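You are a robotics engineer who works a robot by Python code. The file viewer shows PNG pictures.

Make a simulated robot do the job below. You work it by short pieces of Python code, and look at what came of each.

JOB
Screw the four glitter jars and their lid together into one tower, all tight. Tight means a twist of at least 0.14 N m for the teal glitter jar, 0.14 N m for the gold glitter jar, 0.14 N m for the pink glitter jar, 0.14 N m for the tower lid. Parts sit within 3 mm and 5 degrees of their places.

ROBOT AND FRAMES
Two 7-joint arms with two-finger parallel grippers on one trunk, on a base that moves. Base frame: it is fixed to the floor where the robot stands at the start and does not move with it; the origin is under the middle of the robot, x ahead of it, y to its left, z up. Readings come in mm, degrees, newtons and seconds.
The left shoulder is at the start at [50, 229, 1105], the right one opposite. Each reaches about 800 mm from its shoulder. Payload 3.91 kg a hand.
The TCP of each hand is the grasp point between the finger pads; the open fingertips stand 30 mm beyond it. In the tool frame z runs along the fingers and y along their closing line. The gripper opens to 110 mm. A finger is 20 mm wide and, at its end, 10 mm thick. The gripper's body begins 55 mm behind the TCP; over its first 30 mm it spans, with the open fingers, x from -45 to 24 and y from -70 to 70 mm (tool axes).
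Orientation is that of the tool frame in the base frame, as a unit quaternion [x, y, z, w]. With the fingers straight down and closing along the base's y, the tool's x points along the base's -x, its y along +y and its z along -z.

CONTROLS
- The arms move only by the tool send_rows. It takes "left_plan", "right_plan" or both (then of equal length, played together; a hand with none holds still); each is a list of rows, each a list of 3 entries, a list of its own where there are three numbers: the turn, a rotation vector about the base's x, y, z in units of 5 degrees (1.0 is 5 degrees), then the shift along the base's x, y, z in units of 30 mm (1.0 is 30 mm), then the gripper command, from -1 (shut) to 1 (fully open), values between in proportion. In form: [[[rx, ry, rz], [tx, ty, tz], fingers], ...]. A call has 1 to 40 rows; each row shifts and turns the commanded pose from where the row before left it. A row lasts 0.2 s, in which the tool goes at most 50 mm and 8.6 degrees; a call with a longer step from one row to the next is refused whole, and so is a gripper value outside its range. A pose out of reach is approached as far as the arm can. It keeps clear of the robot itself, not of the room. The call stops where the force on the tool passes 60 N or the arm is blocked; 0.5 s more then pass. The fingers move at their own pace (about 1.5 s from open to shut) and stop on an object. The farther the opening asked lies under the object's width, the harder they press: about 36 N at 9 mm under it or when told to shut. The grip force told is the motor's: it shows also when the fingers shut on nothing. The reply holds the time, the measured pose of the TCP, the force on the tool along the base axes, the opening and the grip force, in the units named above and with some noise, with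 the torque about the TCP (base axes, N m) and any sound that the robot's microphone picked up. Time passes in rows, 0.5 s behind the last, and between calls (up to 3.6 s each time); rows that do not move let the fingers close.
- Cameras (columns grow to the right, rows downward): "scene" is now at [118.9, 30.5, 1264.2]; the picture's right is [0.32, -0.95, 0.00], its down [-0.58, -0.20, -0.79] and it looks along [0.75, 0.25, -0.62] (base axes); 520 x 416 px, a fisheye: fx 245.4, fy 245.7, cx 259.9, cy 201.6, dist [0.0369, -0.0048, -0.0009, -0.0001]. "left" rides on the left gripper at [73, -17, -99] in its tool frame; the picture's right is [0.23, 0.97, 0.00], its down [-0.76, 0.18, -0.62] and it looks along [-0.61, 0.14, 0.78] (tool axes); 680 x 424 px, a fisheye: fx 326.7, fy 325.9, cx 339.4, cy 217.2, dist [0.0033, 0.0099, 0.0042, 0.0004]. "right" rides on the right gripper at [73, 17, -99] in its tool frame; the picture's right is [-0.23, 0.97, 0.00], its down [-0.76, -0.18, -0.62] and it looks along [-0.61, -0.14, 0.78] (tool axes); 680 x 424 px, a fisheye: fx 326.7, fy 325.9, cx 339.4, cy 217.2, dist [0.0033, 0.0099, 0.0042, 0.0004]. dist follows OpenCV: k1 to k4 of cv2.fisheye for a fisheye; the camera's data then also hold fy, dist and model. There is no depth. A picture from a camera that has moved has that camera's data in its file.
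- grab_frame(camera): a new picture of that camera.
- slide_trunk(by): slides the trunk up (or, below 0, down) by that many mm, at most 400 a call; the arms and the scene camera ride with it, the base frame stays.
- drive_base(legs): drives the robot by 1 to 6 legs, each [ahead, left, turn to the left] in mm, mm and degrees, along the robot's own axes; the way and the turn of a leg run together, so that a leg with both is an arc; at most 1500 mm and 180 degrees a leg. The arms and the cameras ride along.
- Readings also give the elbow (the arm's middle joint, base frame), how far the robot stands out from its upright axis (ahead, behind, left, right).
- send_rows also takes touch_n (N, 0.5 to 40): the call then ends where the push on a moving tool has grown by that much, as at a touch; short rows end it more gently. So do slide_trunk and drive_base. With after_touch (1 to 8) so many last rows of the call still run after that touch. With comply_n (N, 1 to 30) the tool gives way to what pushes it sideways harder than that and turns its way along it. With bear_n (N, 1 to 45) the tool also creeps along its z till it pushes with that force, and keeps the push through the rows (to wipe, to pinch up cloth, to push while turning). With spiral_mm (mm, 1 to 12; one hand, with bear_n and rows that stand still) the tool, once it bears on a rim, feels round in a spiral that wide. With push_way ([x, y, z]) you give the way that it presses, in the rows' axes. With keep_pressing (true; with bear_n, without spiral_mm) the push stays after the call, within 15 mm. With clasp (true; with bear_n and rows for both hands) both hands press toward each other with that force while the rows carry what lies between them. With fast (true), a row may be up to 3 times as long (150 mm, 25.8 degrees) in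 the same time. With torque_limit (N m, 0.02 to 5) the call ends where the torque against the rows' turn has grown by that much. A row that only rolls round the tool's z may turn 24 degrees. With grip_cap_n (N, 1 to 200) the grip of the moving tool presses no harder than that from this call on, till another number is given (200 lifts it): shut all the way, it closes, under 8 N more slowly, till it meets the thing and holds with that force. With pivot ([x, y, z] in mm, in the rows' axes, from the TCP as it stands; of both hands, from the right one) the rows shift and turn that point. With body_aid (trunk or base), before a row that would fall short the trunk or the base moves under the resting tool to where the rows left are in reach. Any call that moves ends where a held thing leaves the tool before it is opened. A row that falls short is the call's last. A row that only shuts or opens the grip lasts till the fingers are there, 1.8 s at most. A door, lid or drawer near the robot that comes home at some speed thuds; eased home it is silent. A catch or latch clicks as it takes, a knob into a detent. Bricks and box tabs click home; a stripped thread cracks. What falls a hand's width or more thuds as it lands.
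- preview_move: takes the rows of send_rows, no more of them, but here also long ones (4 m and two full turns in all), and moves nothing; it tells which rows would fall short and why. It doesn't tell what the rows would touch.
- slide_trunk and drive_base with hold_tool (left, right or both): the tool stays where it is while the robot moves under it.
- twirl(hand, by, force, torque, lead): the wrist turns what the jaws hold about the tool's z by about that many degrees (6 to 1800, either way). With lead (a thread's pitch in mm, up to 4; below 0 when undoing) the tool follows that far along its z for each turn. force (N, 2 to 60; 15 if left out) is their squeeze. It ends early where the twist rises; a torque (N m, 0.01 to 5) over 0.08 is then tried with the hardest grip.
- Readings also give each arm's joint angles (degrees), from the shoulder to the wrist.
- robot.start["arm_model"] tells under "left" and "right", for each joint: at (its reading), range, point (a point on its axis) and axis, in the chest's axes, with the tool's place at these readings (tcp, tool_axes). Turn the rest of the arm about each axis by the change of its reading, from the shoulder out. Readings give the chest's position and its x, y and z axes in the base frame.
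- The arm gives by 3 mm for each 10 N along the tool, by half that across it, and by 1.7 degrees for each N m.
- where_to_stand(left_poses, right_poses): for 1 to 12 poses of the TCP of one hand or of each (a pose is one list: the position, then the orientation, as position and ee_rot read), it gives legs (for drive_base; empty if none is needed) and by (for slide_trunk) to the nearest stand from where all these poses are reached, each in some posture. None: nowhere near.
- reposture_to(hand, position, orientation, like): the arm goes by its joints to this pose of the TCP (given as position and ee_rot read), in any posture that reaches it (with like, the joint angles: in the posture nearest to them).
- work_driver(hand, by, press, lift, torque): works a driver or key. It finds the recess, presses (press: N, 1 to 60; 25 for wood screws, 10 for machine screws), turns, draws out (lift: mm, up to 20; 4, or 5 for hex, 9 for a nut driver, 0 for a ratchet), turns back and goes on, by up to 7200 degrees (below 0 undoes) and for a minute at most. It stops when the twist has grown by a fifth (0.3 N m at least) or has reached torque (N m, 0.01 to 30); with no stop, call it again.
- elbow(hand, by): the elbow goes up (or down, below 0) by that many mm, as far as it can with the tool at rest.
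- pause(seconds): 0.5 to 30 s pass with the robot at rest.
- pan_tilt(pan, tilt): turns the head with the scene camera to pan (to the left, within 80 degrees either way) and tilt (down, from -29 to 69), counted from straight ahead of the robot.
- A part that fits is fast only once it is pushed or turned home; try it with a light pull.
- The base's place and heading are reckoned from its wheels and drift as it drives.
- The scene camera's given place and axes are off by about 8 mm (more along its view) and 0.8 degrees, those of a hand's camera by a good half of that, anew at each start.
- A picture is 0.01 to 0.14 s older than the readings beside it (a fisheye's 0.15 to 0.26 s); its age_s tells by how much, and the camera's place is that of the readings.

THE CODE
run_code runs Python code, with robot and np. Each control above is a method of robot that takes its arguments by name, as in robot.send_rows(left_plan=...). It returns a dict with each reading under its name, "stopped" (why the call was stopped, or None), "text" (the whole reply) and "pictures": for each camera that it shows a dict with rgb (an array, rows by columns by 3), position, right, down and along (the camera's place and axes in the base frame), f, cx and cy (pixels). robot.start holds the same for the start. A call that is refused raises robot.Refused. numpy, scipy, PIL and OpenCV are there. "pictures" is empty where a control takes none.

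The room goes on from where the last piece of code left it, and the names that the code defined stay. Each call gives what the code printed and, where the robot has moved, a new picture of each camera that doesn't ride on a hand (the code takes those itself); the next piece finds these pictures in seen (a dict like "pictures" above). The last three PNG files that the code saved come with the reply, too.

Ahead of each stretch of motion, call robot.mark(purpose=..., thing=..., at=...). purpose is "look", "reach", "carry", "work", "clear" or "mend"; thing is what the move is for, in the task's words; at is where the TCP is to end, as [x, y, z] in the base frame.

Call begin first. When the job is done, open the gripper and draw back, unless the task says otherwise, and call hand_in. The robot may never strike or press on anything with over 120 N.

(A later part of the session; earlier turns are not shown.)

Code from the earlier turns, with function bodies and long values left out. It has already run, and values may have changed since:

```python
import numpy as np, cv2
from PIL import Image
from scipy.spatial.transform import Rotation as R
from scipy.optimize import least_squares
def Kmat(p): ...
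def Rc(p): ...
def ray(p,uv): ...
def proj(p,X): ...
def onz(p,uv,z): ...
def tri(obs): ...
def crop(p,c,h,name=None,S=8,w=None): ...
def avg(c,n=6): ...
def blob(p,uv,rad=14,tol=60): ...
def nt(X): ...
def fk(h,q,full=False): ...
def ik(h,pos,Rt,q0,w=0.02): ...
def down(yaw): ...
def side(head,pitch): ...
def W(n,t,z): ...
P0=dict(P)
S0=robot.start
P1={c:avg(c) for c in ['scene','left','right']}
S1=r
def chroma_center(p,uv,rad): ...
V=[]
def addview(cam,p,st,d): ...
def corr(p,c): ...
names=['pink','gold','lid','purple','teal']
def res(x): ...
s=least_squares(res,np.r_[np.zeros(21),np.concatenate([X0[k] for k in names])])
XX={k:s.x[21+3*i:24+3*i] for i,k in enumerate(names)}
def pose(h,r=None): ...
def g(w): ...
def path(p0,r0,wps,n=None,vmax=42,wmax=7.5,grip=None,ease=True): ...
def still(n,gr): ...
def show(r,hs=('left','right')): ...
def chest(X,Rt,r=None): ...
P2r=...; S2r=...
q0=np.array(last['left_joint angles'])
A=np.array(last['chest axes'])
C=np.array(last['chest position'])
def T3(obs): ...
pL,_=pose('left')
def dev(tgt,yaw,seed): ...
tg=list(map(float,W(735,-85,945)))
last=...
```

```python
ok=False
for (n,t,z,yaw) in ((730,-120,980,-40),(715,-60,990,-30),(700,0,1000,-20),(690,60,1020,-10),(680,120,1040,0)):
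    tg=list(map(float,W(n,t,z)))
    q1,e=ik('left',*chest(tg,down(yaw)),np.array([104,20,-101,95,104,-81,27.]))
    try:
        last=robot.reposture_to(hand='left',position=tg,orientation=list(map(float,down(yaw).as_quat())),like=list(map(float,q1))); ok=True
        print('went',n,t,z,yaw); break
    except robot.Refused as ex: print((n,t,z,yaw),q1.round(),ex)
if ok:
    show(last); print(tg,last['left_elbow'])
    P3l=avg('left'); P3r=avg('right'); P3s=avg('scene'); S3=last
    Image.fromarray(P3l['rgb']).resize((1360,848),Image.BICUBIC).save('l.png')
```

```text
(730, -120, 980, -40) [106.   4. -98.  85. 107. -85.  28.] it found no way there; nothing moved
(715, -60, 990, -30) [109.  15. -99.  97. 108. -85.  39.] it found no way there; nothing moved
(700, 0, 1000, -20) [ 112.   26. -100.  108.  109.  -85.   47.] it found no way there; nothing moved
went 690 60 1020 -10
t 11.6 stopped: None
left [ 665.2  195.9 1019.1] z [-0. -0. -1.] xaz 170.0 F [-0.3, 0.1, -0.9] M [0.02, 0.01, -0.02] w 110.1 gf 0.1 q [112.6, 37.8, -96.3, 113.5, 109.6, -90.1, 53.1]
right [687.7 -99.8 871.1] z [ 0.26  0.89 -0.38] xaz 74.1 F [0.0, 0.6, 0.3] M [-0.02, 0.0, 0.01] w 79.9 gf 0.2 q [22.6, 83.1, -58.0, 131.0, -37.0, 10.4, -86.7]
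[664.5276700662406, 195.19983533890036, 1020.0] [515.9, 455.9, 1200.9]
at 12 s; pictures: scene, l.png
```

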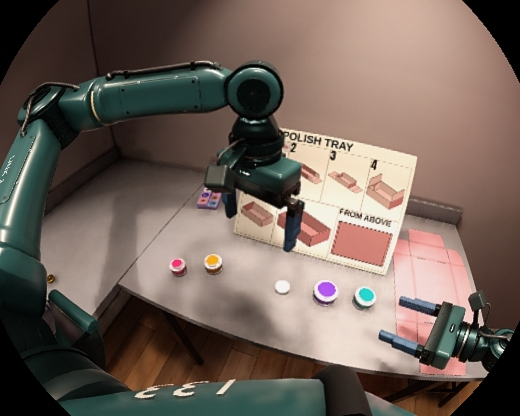

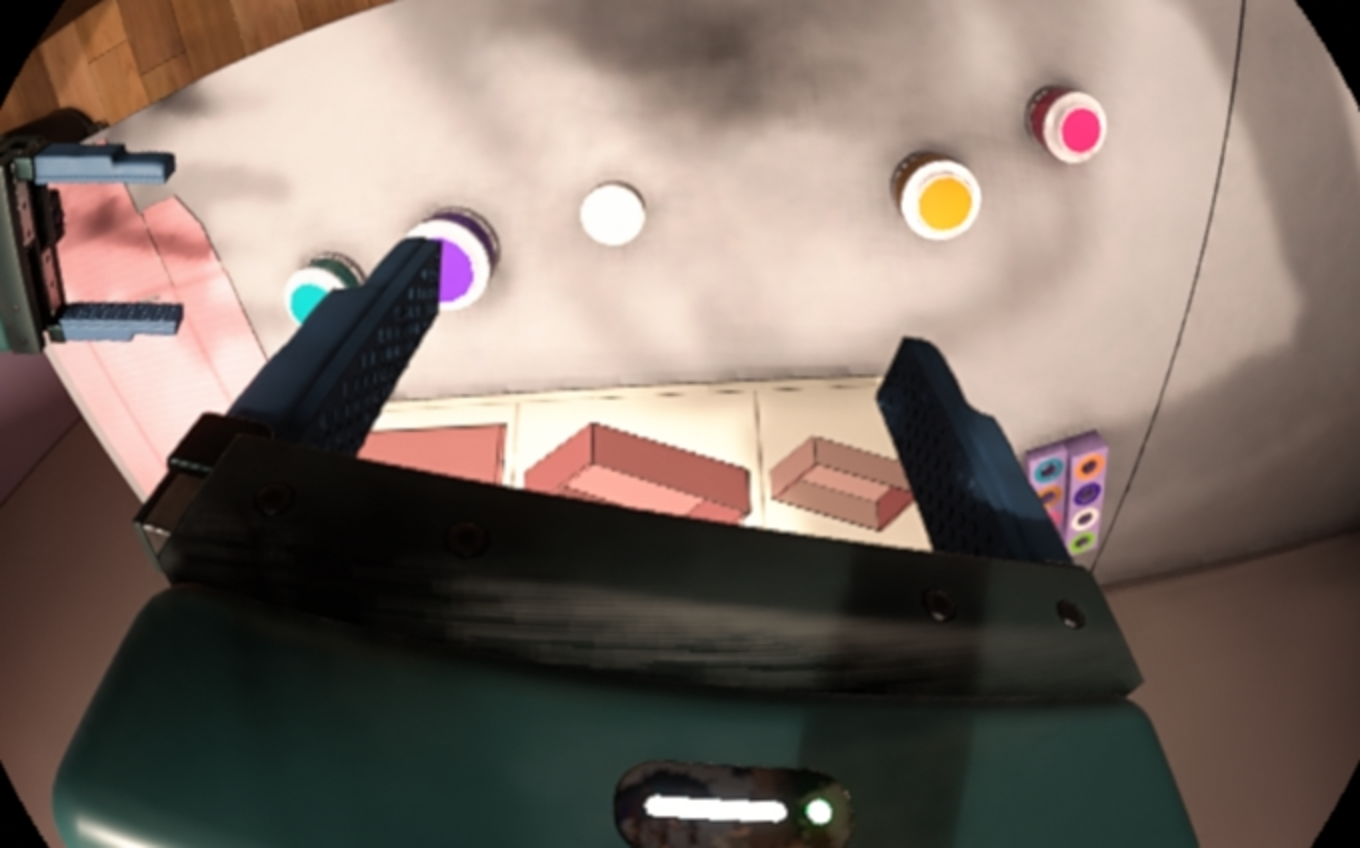

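```python
from scipy.ndimage import map_coordinates
def circ(c,r,a): a=np.atleast_1d(a); return np.array(c)+r*np.stack([np.cos(a),np.sin(a),0*a],1)
def samp(im,uv): return np.stack([map_coordinates(im[...,i],[uv[:,1],uv[:,0]],order=1,mode='nearest') for i in range(3)],1)
def disc_edges(q,c,r,n=48,win=3.0,arc=None):
    """edge points of coloured disc vs white rim; q corrected picture"""
    im=q['rgb'].astype(float); a=np.linspace(0,2*np.pi,n,endpoint=False) if arc is None else np.radians(np.linspace(*arc,n))
    pts=proj(q,circ(c,r,a)); tg=proj(q,circ(c,r,a+.01))-pts; cc=proj(q,c)[0]
    ref=np.median(samp(im,proj(q,circ(c,r*.5,a))),0); out=[]
    for u,t in zip(pts,tg):
        nn=np.array([t[1],-t[0]]); nn/=np.linalg.norm(nn); nn*=np.sign(nn@(u-cc))
        s_=np.arange(-win-1,win+1.01,.25); uv=u+np.outer(s_,nn)
        if uv.min()<1 or uv[:,0].max()>im.shape[1]-2 or uv[:,1].max()>im.shape[0]-2: continue
        v=samp(im,uv); L=v@[.299,.587,.114]; L0=ref@[.299,.587,.114]
        if np.linalg.norm(v[0]-ref)>45: continue
        Lm=L.max()
        if Lm<L0+25 or Lm<200: continue
        th_=(L0+min(Lm,250))/2; i=np.argmax(L>th_)
        if i==0 or L[:i].min()<L0-35: continue
        out.append(uv[i-1]+(uv[i]-uv[i-1])*(th_-L[i-1])/(L[i]-L[i-1]))
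    return np.array(out)
def circ_res(q,pts,c,r):
    """pixel distance of pts from the projected horizontal circle"""
    a=np.linspace(0,2*np.pi,361); pr=proj(q,circ(c,r,a))
    i=np.argmin(((pts[:,None]-pr[None,:-1])**2).sum(2),1); t=pr[i+1]-pr[i-1+(i==0)*(-1)]; t/=np.linalg.norm(t,axis=1)[:,None]
    d=pts-pr[i]; return d[:,0]*t[:,1]-d[:,1]*t[:,0]
V=[v for v in V[:6]]
addview('right',P2r,1,dict(pink=(211,12.5),gold=(243,9.5),purple=(342,73),lid=(294.3,57.3)))
addview('left',P3l,1,dict(pink=(540,65),gold=(472,101),lid=(306,107.3)))
def res2(x):
    C={c:x[i*6:i*6+6] for i,c in enumerate(['scene','left','right'])}; b=x[18:21]; X=x[21:36].reshape(-1,3); E=x[36:].reshape(-1,6)
    out=[C['scene'][:3]/5,C['scene'][3:]/.5,C['left'][:3]/2.7,C['left'][3:]/.3,C['right'][:3]/2.7,C['right'][3:]/.3,b/np.array([3,3,.2]),(E/np.array([.4]*3+[.05]*3)).ravel()]
    out.append((X[[0,1,3],2]-X[4,2])/.3)
    for j,(cam,p,st,o) in enumerate(V):
        q=corr(p,C[cam]+E[j])
        for k,uv in o.items():
            Y=X[names.index(k)]
            if st==0: Y=R.from_euler('z',b[2],degrees=True).apply(Y-[310,0,0])+[310+b[0],b[1],0]
            out.append((proj(q,Y)[0]-uv)/.35)
    return np.concatenate(out)
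s=least_squares(res2,np.r_[s.x[:36],np.zeros(6*len(V))])
print(s.x[:21].reshape(-1,3)); sd=np.sqrt(np.diag(np.linalg.inv(s.jac.T@s.jac)))
for i,k in enumerate(names): print(k,s.x[21+3*i:24+3*i],sd[21+3*i:24+3*i])
print(s.fun[24+6*len(V):]*.35)
CAL={c:s.x[i*6:i*6+6] for i,c in enumerate(['scene','left','right'])}
XX={k:s.x[21+3*i:24+3*i] for i,k in enumerate(names)}
q=corr(P2r,CAL['right'])
# purple shape from hand-picked edge points (crop coords -> pixels)
def cp(c,h,w,S,pts): return (np.array(pts,float)+.5)/S-.5+[int(c[0]-w),int(c[1]-h)]
sh=cp((345,88),42,50,12,[(215,460),(235,525),(330,592),(480,620),(640,605),(800,540),(920,435),(962,340),(930,255),(250,365)])
ba=cp((345,88),42,50,12,[(370,812),(470,868),(600,882),(740,858),(870,795),(970,695)])
c=XX['purple']
f=least_squares(lambda x:np.r_[circ_res(q,sh,[c[0],c[1],x[0]],x[1]),circ_res(q,ba,[c[0],c[1],x[2]],x[1])],[803,27,778]); print('purple shoulder z, r, base z',f.x,f.fun)
e=disc_edges(q,c,20); f=least_squares(lambda x:circ_res(q,e,[x[0],x[1],c[2]],x[2]),[c[0],c[1],20]); print('disc',len(e),f.x)
c=XX['teal']
sh=cp((420,138),44,50,12,[(182,420),(200,510),(290,630),(440,700),(600,722),(750,705),(1003,375),(950,270),(250,260)])
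ba=cp((420,138),44,50,12,[(270,830),(380,925),(500,972),(650,985),(790,960)])
e=disc_edges(q,c,17,arc=(60,270)); 
f=least_squares(lambda x:np.r_[circ_res(q,sh,[x[3],x[4],x[0]],x[1]),circ_res(q,ba,[x[3],x[4],x[2]],x[1]),circ_res(q,e,[x[3],x[4],c[2]],x[5])],[803,27,778,c[0],c[1],17]); print('teal',len(e),f.x,f.fun)
c=XX['lid']
sh=cp((255,40),40,65,10,[(893,612),(930,658),(1000,667),(1090,640),(1165,580),(1192,525),(1150,485),(1080,485),(960,540)])
ba=cp((255,40),40,65,10,[(960,725),(1030,740),(1110,715),(1180,668)])
f=least_squares(lambda x:np.r_[circ_res(q,sh,[x[3],x[0],c[2]],x[1]),circ_res(q,ba,[x[3],x[0],x[2]],x[1])],[c[1],17,778,c[0]]); print('lid',f.x,f.fun)
```

```text
right pink [207.7   11.82] 93
right gold [242.84   8.85] 86
right purple [342.31  73.28] 904
left pink [539.97  64.73] 331
left gold [472.26 101.47] 520
[[ 2.29 -0.7   4.92]
 [-0.05  0.45  0.08]
 [-2.52  1.88  1.28]
 [-0.66  0.14  0.  ]
 [-1.23 -1.36  4.52]
 [ 0.1  -0.25 -0.11]
 [-2.82 -4.11  0.  ]]
pink [626.76 395.75 811.27] [1.12 2.19 2.02]
gold [681.05 328.87 811.16] [1.1  1.93 2.01]
lid [711.12 160.2  790.85] [1.05 1.32 2.06]
purple [737.49  68.09 811.11] [1.12 1.09 2.  ]
teal [762.03 -17.82 811.18] [1.26 0.92 2.  ]
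[ 0.1   0.2  -0.05 -0.18  0.08  0.13 -0.03 -0.1   0.03  0.06  0.06  0.19 -0.02 -0.1  -0.09  0.2  -0.11 -0.2   0.11 -0.05  0.1  -0.   -0.08 -0.06  0.13 -0.02
  0.02  0.11 -0.07 -0.15 -0.07  0.03  0.34  0.52 -0.06 -0.   -0.12 -0.16 -0.08 -0.25  0.31 -0.27 -0.01  0.11  0.16 -0.01  0.06 -0.21  0.08 -0.11 -0.33  0.22
 -0.33 -0.61  0.09 -0.03 -0.14  0.7 ]
purple shoulder z, r, base z [806.71  27.   781.71] [-0.38 -0.4   0.04  0.01 -0.26  0.04  0.4  -0.03  0.12  0.1   0.43 -0.21 -0.31 -0.24  0.14  0.52]
disc 47 [737.51  68.61  19.4 ]
teal 48 [805.72  24.46 780.84 762.24 -17.29  16.93] [ 0.01  0.09 -0.29  0.07  0.13 -0.11  0.15 -0.06 -0.13  0.18  0.32  0.23  0.01 -0.64  0.13 -0.01 -0.15  0.43  0.27 -0.16  0.22  0.16  0.23  0.11 -0.34 -0.26
 -0.17 -0.22 -0.28  0.01  0.03  0.13 -0.15 -0.03  0.02  0.23  0.17 -0.1  -0.2   0.11 -0.27 -0.05  0.06  0.02 -0.09  0.25  0.17 -0.33 -0.01 -0.12 -0.38  0.05
  0.27  0.39  0.41  0.32  0.15 -0.11 -0.51  0.15 -0.4   0.07]
lid [161.59  17.18 780.73 711.41] [-0.11  0.04 -0.46 -0.31  0.55  0.13 -0.49 -0.35  0.58  0.48 -0.5  -0.13  0.29]
at 12 s; pictures: none, as the robot has not moved
```

```python
def overlay(q,c,h,w,S,polys,name=None,gain=1):
    im=np.array(crop(q,c,h,None,S,w)); im=np.clip(im.astype(float)*gain,0,255).astype(np.uint8); o=np.array([int(c[0]-w),int(c[1]-h)])
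    for X,col in polys:
        uv=((proj(q,X)-o+.5)*S-.5); cv2.polylines(im,[np.round(uv*16).astype(np.int32)],False,col,1,cv2.LINE_AA,4)
    if name: Image.fromarray(im).save(name)
    return im
def fingers(S_,h):
    p,r_=pose(h,S_); w=S_[h+'_width']/2; out=[]
    for sg in (1,-1):
        L=[(10,sg*w,z) for z in np.linspace(-50,30,9)]+[(-10,sg*w,z) for z in np.linspace(30,-50,9)]
        out.append((p+r_.apply(L),(255,255,0)))
        out.append((p+r_.apply([(10,sg*w,30),(10,sg*(w+10),30)]),(255,0,0)))
    return out
ims=[]
for P_,S_,h,cs in ((P3l,S3,'left',[(205,145),(460,190)]),(P2r,S2r,'right',[(250,195),(450,155)])):
    q=corr(P_,CAL[h]); ims.append(np.hstack([overlay(q,c,35,35,10,fingers(S_,h),gain=2 if h=='left' else 1) for c in cs]))
Image.fromarray(np.vstack(ims)).save('a.png')
```

```text
at 12 s; pictures: a.png
```

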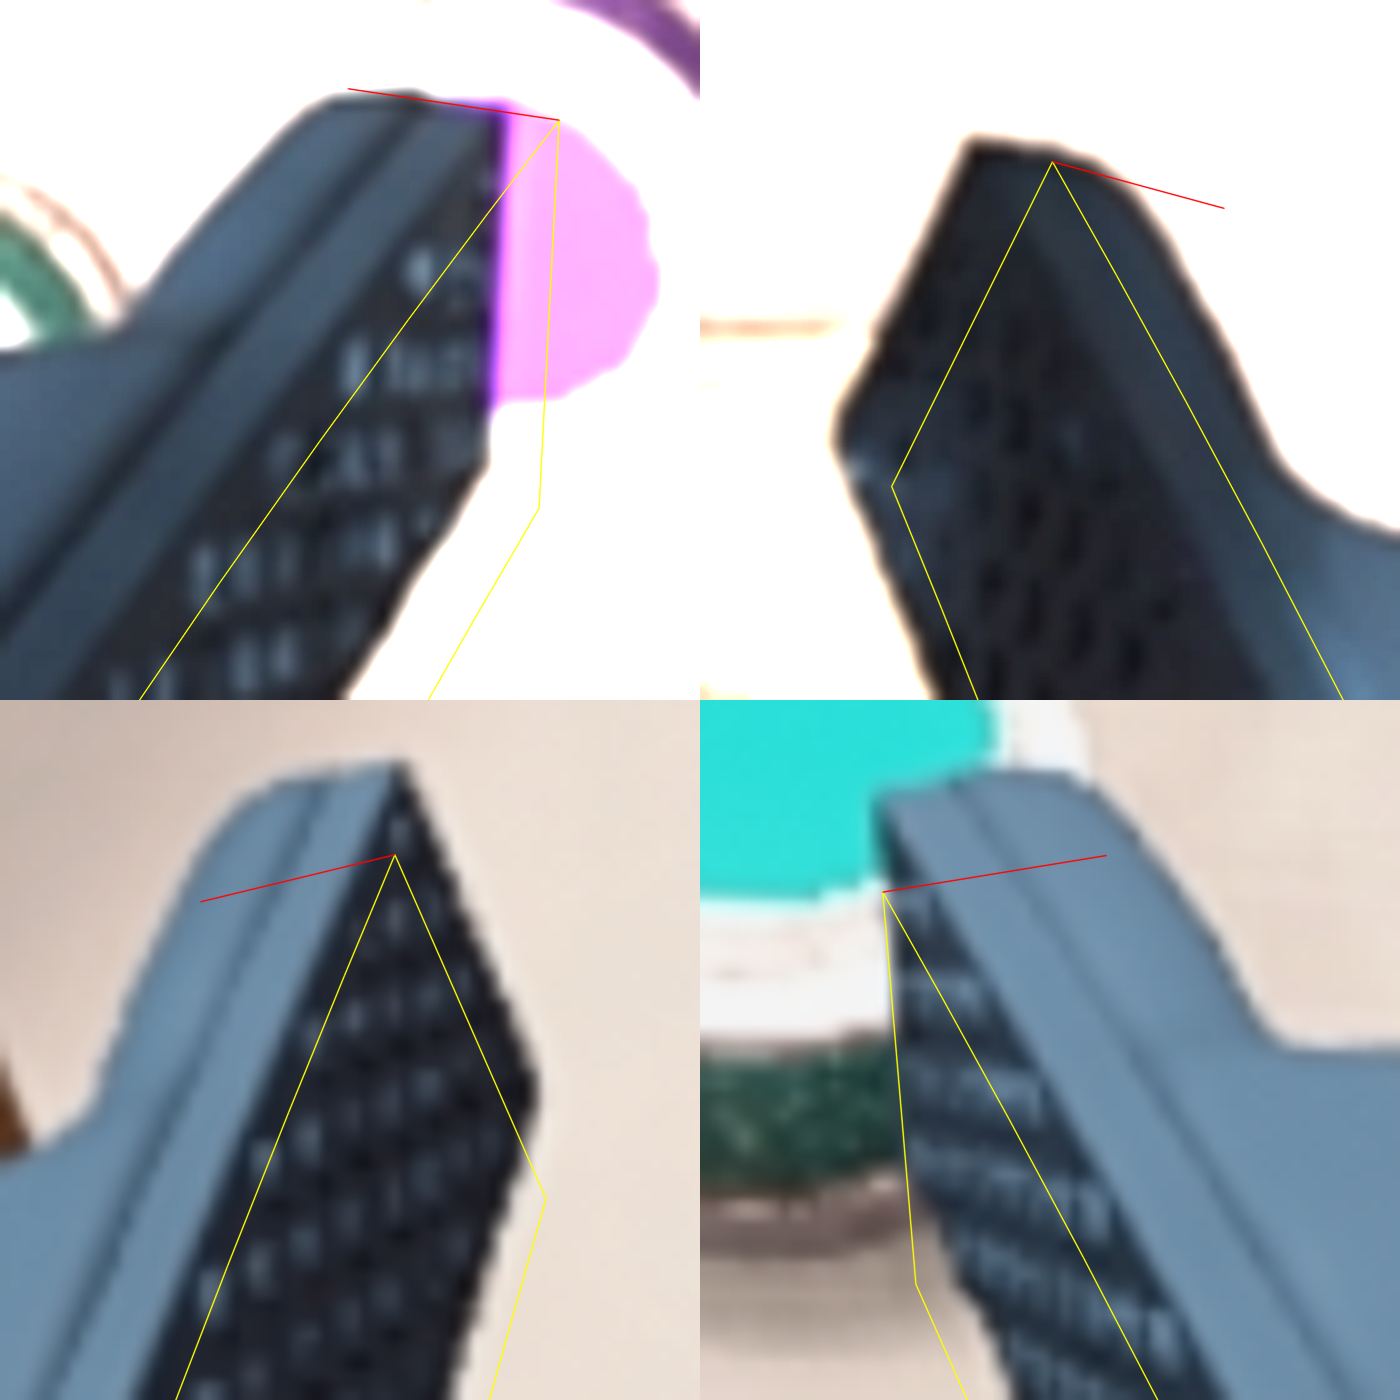

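```python
ims=[]
for P_,h,cs in ((P0['left'],'left',[(205,145),(460,190)]),(P0['right'],'right',[(225,195),(480,145)])):
    ims.append(np.hstack([overlay(P_,c,35,35,10,[],gain=1) for c in cs]))
Image.fromarray(np.vstack(ims)).save('a.png')
```

```text
at 12 s; pictures: a.png
```

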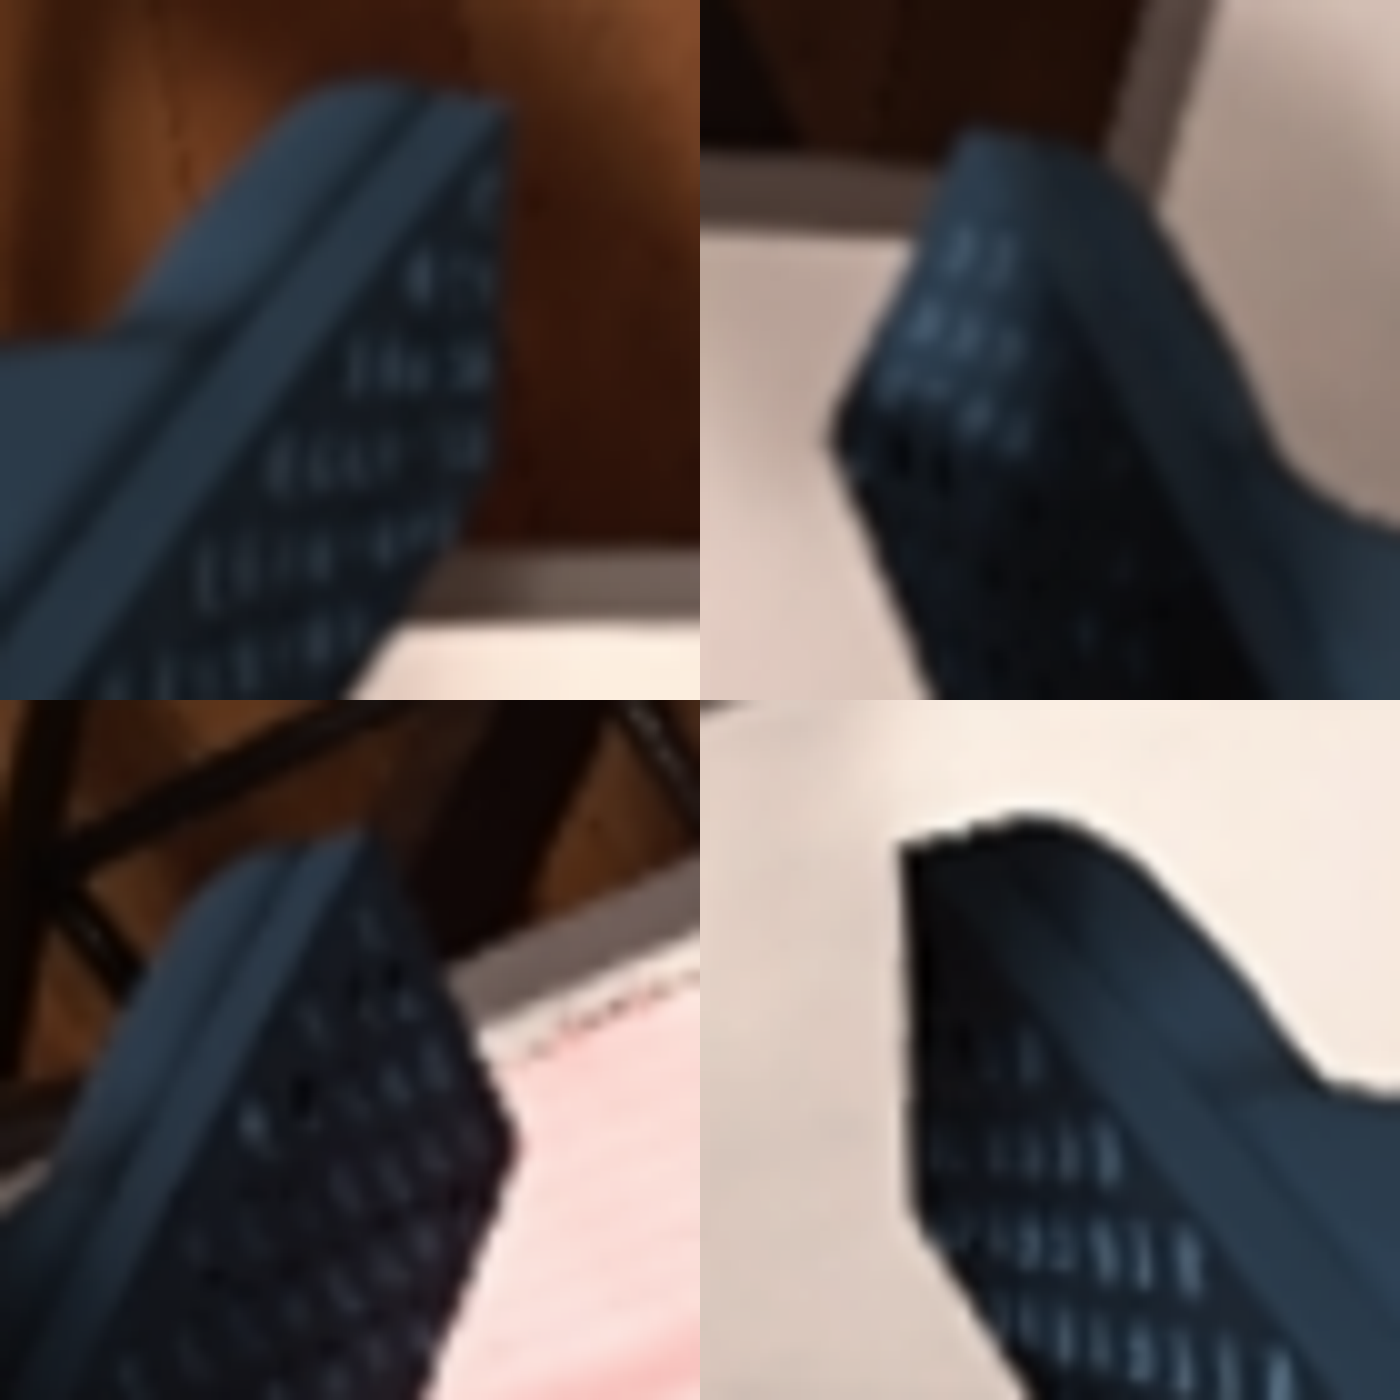

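```python
FO=[] # cam, picture, state, side, xsign, uv
def addf(h,P_,S_,c,side_,top,bot):
    u=cp(c,35,35,10,[top,bot]); FO.append((h,P_,S_,side_,1,u[0])); FO.append((h,P_,S_,side_,-1,u[1]))
addf('left',P0['left'],S0,(205,145),-1,(512,105),(493,463)); addf('left',P0['left'],S0,(460,190),1,(268,128),(127,440))
addf('right',P0['right'],S0,(225,195),-1,(367,125),(521,445)); addf('right',P0['right'],S0,(480,145),1,(198,146),(212,512))
addf('right',P2r,S2r,(250,195),-1,(405,60),(541,390)); addf('right',P2r,S2r,(450,155),1,(172,95),(205,475))
def tool_pic(P_,S_,h):
    p,r_=pose(h,S_); q=dict(P_); M=r_.as_matrix().T
    q['position']=M@(P_['position']-p)
    for k in ('right','down','along'): q[k]=M@P_[k]
    return q
for h,P_,S_ in (('left',P0['left'],S0),('left',P1['left'],S1),('left',P3l,S3),('right',P0['right'],S0),('right',P1['right'],S1),('right',P2r,S2r)):
    q=tool_pic(P_,S_,h); print(h,q['position'],(q['along']*100),q['right']*100)
```

```text
left [ 74.43 -16.05 -98.85] [-60.82  14.03  78.13] [22.69 97.4   0.18]
left [ 73.4  -14.86 -98.04] [-60.78  13.94  78.18] [22.85 97.35  0.42]
left [ 73.51 -16.27 -99.13] [-60.4   13.82  78.5 ] [22.57 97.41  0.22]
right [ 73.5  17.3 -99.3] [-60.7  -14.01  78.22] [-22.67  97.39  -0.15]
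right [ 72.62  17.24 -99.1 ] [-60.72 -14.12  78.19] [-22.87  97.35  -0.18]
right [ 74.38  16.48 -98.03] [-60.62 -14.14  78.27] [-22.74  97.38  -0.01]
at 12 s; pictures: none, as the robot has not moved
```

```python
NOM={}
for h,sg in (('left',-1),('right',1)):
    q=dict(P0[h]); q.pop('rgb'); q['position']=np.array([73.3,17.*sg,-99.]); q['right']=np.array([-.2275*sg,.9738,0]); q['along']=np.array([-.607,-.1405*sg,.7822]); q['down']=np.cross(q['along'],q['right']); NOM[h]=q
def toolcam(h,cal=None,rgb=None):
    q=corr(NOM[h],CAL[h] if cal is None else cal); q['rgb']=rgb; return q
def worldcam(h,P_,S_,cal=None,e=None):
    q=toolcam(h,cal,P_['rgb']); p,r_=pose(h,S_)
    if e is not None: p=p+e[:3]; r_=R.from_rotvec(np.radians(e[3:]))*r_
    q['position']=p+r_.apply(q['position'])
    for k in ('right','down','along'): q[k]=r_.apply(q[k])
    return q
VS=[S0,S0,S0,S1,S1,S1,S2r,S3]
def res3(x):
    C={c:x[i*6:i*6+6] for i,c in enumerate(['scene','left','right'])}; b=x[18:21]; X=x[21:36].reshape(-1,3); F=x[36:39]; E=x[39:].reshape(-1,6)
    out=[C['scene'][:3]/5,C['scene'][3:]/.5,C['left'][:3]/2.7,C['left'][3:]/.3,C['right'][:3]/2.7,C['right'][3:]/.3,b/np.array([3,3,.2]),F/np.array([.6,.4,.5]),(E/np.array([.6]*3+[.12]*3)).ravel()]
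    out.append((X[[0,1,3],2]-X[4,2])/.3)
    for j,(cam,p,st,o) in enumerate(V):
        q=corr(p,C[cam]+E[j]) if cam=='scene' else worldcam(cam,p,VS[j],C[cam],E[j])
        for k,uv in o.items():
            Y=X[names.index(k)]
            if st==0: Y=R.from_euler('z',b[2],degrees=True).apply(Y-[310,0,0])+[310+b[0],b[1],0]
            out.append((proj(q,Y)[0]-uv)/.35)
    for h,P_,S_,sd_,xs,uv in FO:
        out.append((proj(toolcam(h,C[h]),[xs*(10+F[1]),sd_*(S_[h+'_width']/2+F[2]),30+F[0]])[0]-uv)/.6)
    return np.concatenate(out)
def BA():
    global s,CAL,XX,EE
    s=least_squares(res3,np.r_[s.x[:36],np.zeros(3+6*len(V))])
    print(s.x[:21].reshape(-1,3),s.x[36:39]); sd=np.sqrt(np.diag(np.linalg.inv(s.jac.T@s.jac)))
    for i,k in enumerate(names): print(k,s.x[21+3*i:24+3*i],sd[21+3*i:24+3*i])
    EE=s.x[39:].reshape(-1,6); print(EE); print(s.fun[27+6*len(V):-2*len(FO)]*.35); print(s.fun[-2*len(FO):]*.6)
    CAL={c:s.x[i*6:i*6+6] for i,c in enumerate(['scene','left','right'])}
    XX={k:s.x[21+3*i:24+3*i] for i,k in enumerate(names)}
BA()
```

```text
[[ 2.03 -0.3   0.11]
 [ 0.02  0.4   0.15]
 [ 1.5   3.21 -0.98]
 [-0.57 -0.01 -0.09]
 [-2.4   2.46  3.76]
 [ 0.35 -0.08 -0.11]
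 [ 0.74 -3.8   0.04]] [ 0.71 -0.46  0.18]
pink [626.34 399.67 808.59] [0.85 1.11 1.07]
gold [681.35 331.95 808.48] [0.79 0.92 1.06]
lid [711.79 160.89 787.92] [0.66 0.67 1.02]
purple [737.81  67.33 808.39] [0.61 0.68 0.99]
teal [762.57 -19.62 808.48] [0.75 0.7  1.03]
[[ 0.05  0.07 -0.03 -0.03  0.03 -0.01]
 [ 0.1   0.21  0.17  0.07 -0.05  0.03]
 [-0.09  0.   -0.34 -0.06  0.06 -0.02]
 [-0.02 -0.08  0.03  0.04 -0.    0.02]
 [-0.06  0.83  0.26  0.2   0.01 -0.07]
 [ 0.07  0.16 -0.03  0.03 -0.01 -0.  ]
 [ 0.55  0.24  0.43  0.03 -0.05 -0.07]
 [-0.58 -1.43 -0.5  -0.31  0.07  0.1 ]]
[ 0.06  0.23 -0.12 -0.19  0.07  0.05 -0.   -0.07  0.05  0.06  0.13  0.18 -0.01 -0.05 -0.15  0.18 -0.01 -0.14  0.06 -0.14  0.   -0.01 -0.07 -0.04  0.1  -0.05
  0.03  0.2  -0.03 -0.09 -0.04 -0.09  0.24  0.32  0.02 -0.02 -0.15 -0.12 -0.11 -0.07  0.29  0.07  0.06  0.02  0.05  0.13  0.06 -0.09  0.09 -0.23 -0.06  0.01
 -0.23 -0.33 -0.04 -0.02 -0.23  0.05]
[-0.03 -0.36  0.21  0.12  0.36  0.45 -0.33 -0.    0.02  0.51 -0.24  0.26  0.08 -0.2  -0.02  0.59 -0.1  -0.21  0.28 -0.09 -0.18  0.08 -0.12 -0.45]
at 12 s; pictures: none, as the robot has not moved
```

```python
p0,r0=pose('left'); tg=np.r_[XX['teal'][:2],858.]
rows=path(p0,r0,[([748,10,915],down(24)),(tg,down(30))],grip=g(68))
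pv=robot.preview_move(left_plan=rows+path(tg,down(30),[(tg-[0,0,38],down(30))],grip=g(68)))['text']; print(len(rows),pv)
if pv.startswith('every'):
    robot.mark(purpose='reach',thing='teal glitter jar',at=[762.6,-19.6,822.])
    last=robot.send_rows(left_plan=rows); show(last); print(tg)
    P4l=avg('left'); P4r=avg('right'); S4=last
    q=worldcam('left',P4l,S4)
    al=np.linspace(0,2*np.pi,73)
    c=XX['teal']; c2=XX['purple']
    overlay(q,(340,150),140,220,3,fingers(S4,'left')+[(circ(c,17,al),(255,0,0)),(circ(c-[0,0,5],24.5,al),(255,0,0)),(circ(c2,19.5,al),(255,0,0))],'l.png')
    Image.fromarray(P4r['rgb']).resize((1360,848),Image.BICUBIC).save('r.png')
```

```text
10 every row is in reach
t 14.2 stopped: None
left [762.1 -21.4 858.6] z [ 0.  0. -1.] xaz -150.2 F [-0.3, 0.3, 0.1] M [-0.07, -0.02, 0.02] w 67.6 gf 0.1 q [96.4, -8.6, -109.4, 71.6, 102.8, -73.1, 95.5]
right [687.7 -99.6 871.2] z [ 0.26  0.89 -0.38] xaz 74.1 F [-0.7, -0.2, -0.1] M [0.02, 0.0, 0.01] w 79.9 gf 0.1 q [22.9, 83.2, -58.1, 131.2, -37.2, 10.4, -86.3]
["left joints allow a turn about the tool's z of: [260.0, -80.0]"]
[762.57 -19.62 858.  ]
at 14 s; pictures: scene, l.png, r.png
```

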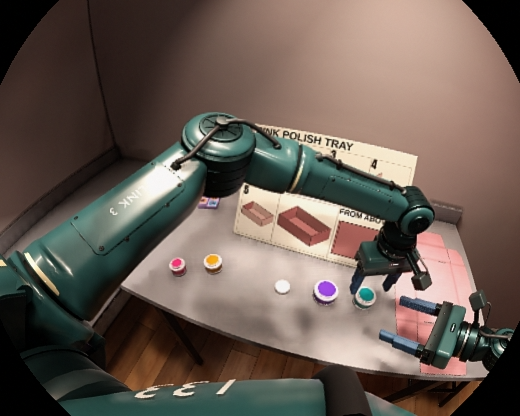

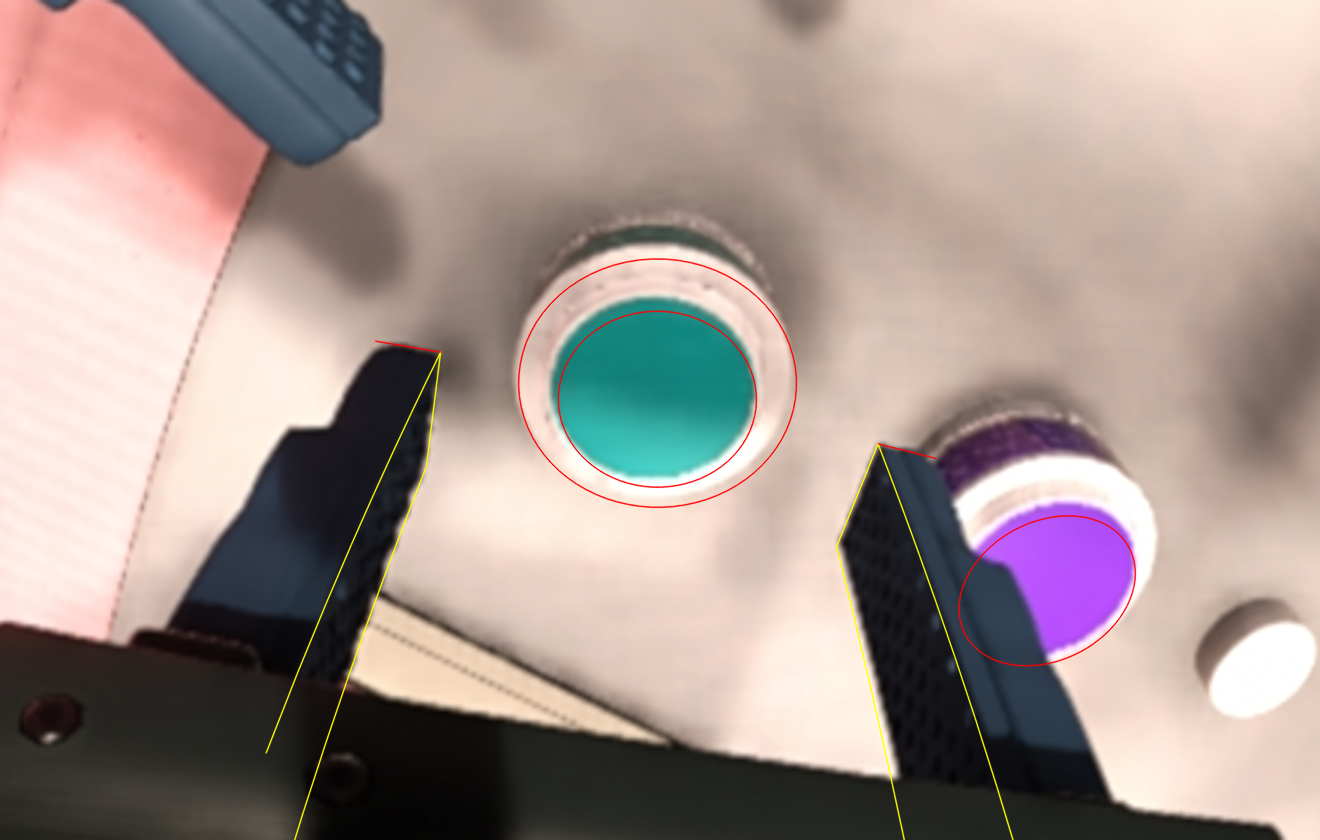

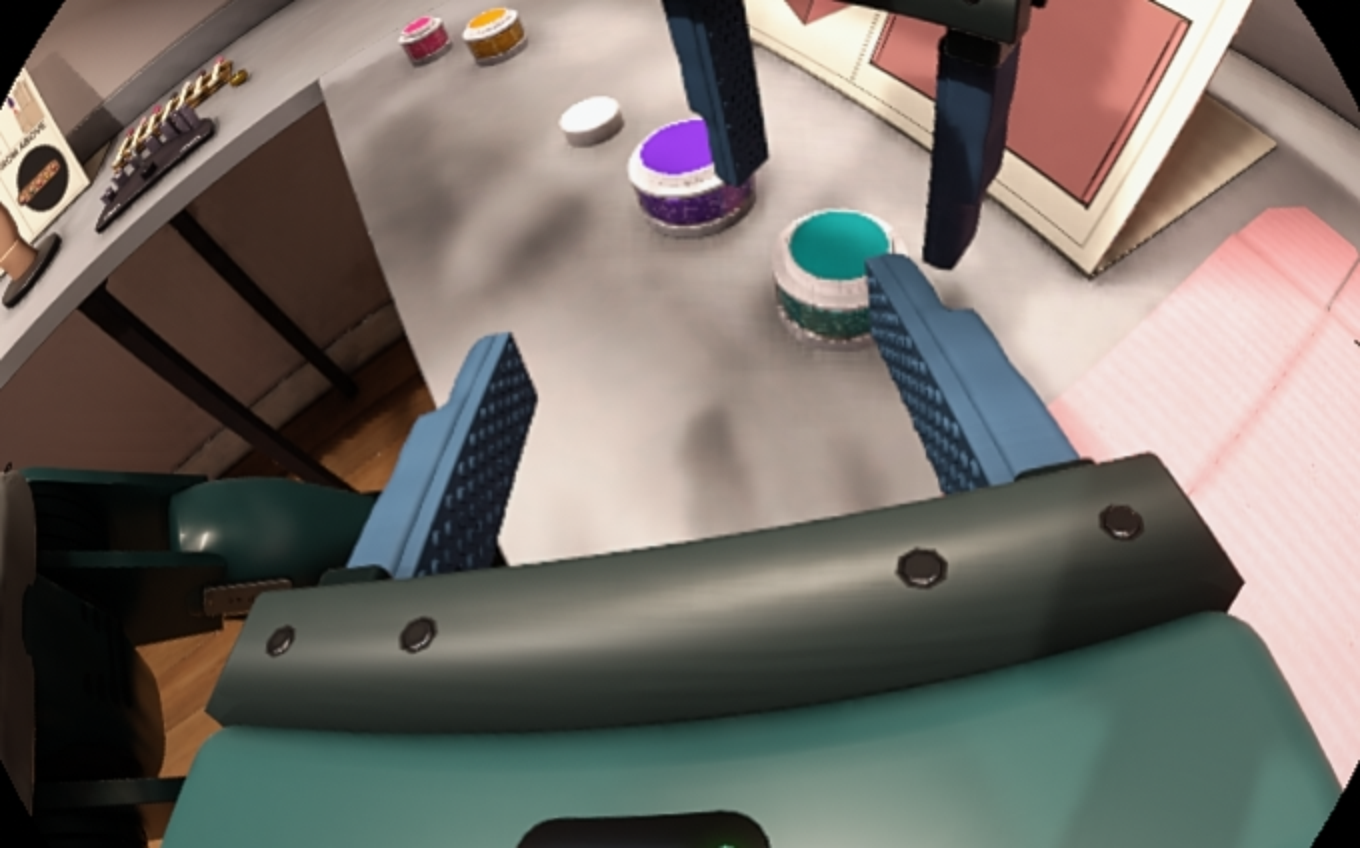

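```python
q=tool_pic(P4l,S4,'left'); print(q['position'],q['along']*100)
q=tool_pic(P4r,S4,'right'); print(q['position'],q['along']*100)
qr=worldcam('right',P4r,S4); ql=worldcam('left',P4l,S4)
a=overlay(qr,(365,70),35,35,10,fingers(S4,'left'),gain=1.5); b=overlay(qr,(472,112),35,35,10,fingers(S4,'left'),gain=1.5)
c_=overlay(ql,(222,42),35,35,10,fingers(S4,'right')); d_=overlay(ql,(538,228),35,35,10,[])
Image.fromarray(np.vstack([np.hstack([a,b]),np.hstack([c_,d_])])).save('a.png')
crop(P4l,(338,130),56,'b.png',10)
```

```text
[ 72.79 -14.61 -97.33] [-60.85  14.35  78.04]
[ 74.49  16.67 -98.02] [-60.68 -14.25  78.2 ]
at 14 s; pictures: a.png, b.png
```

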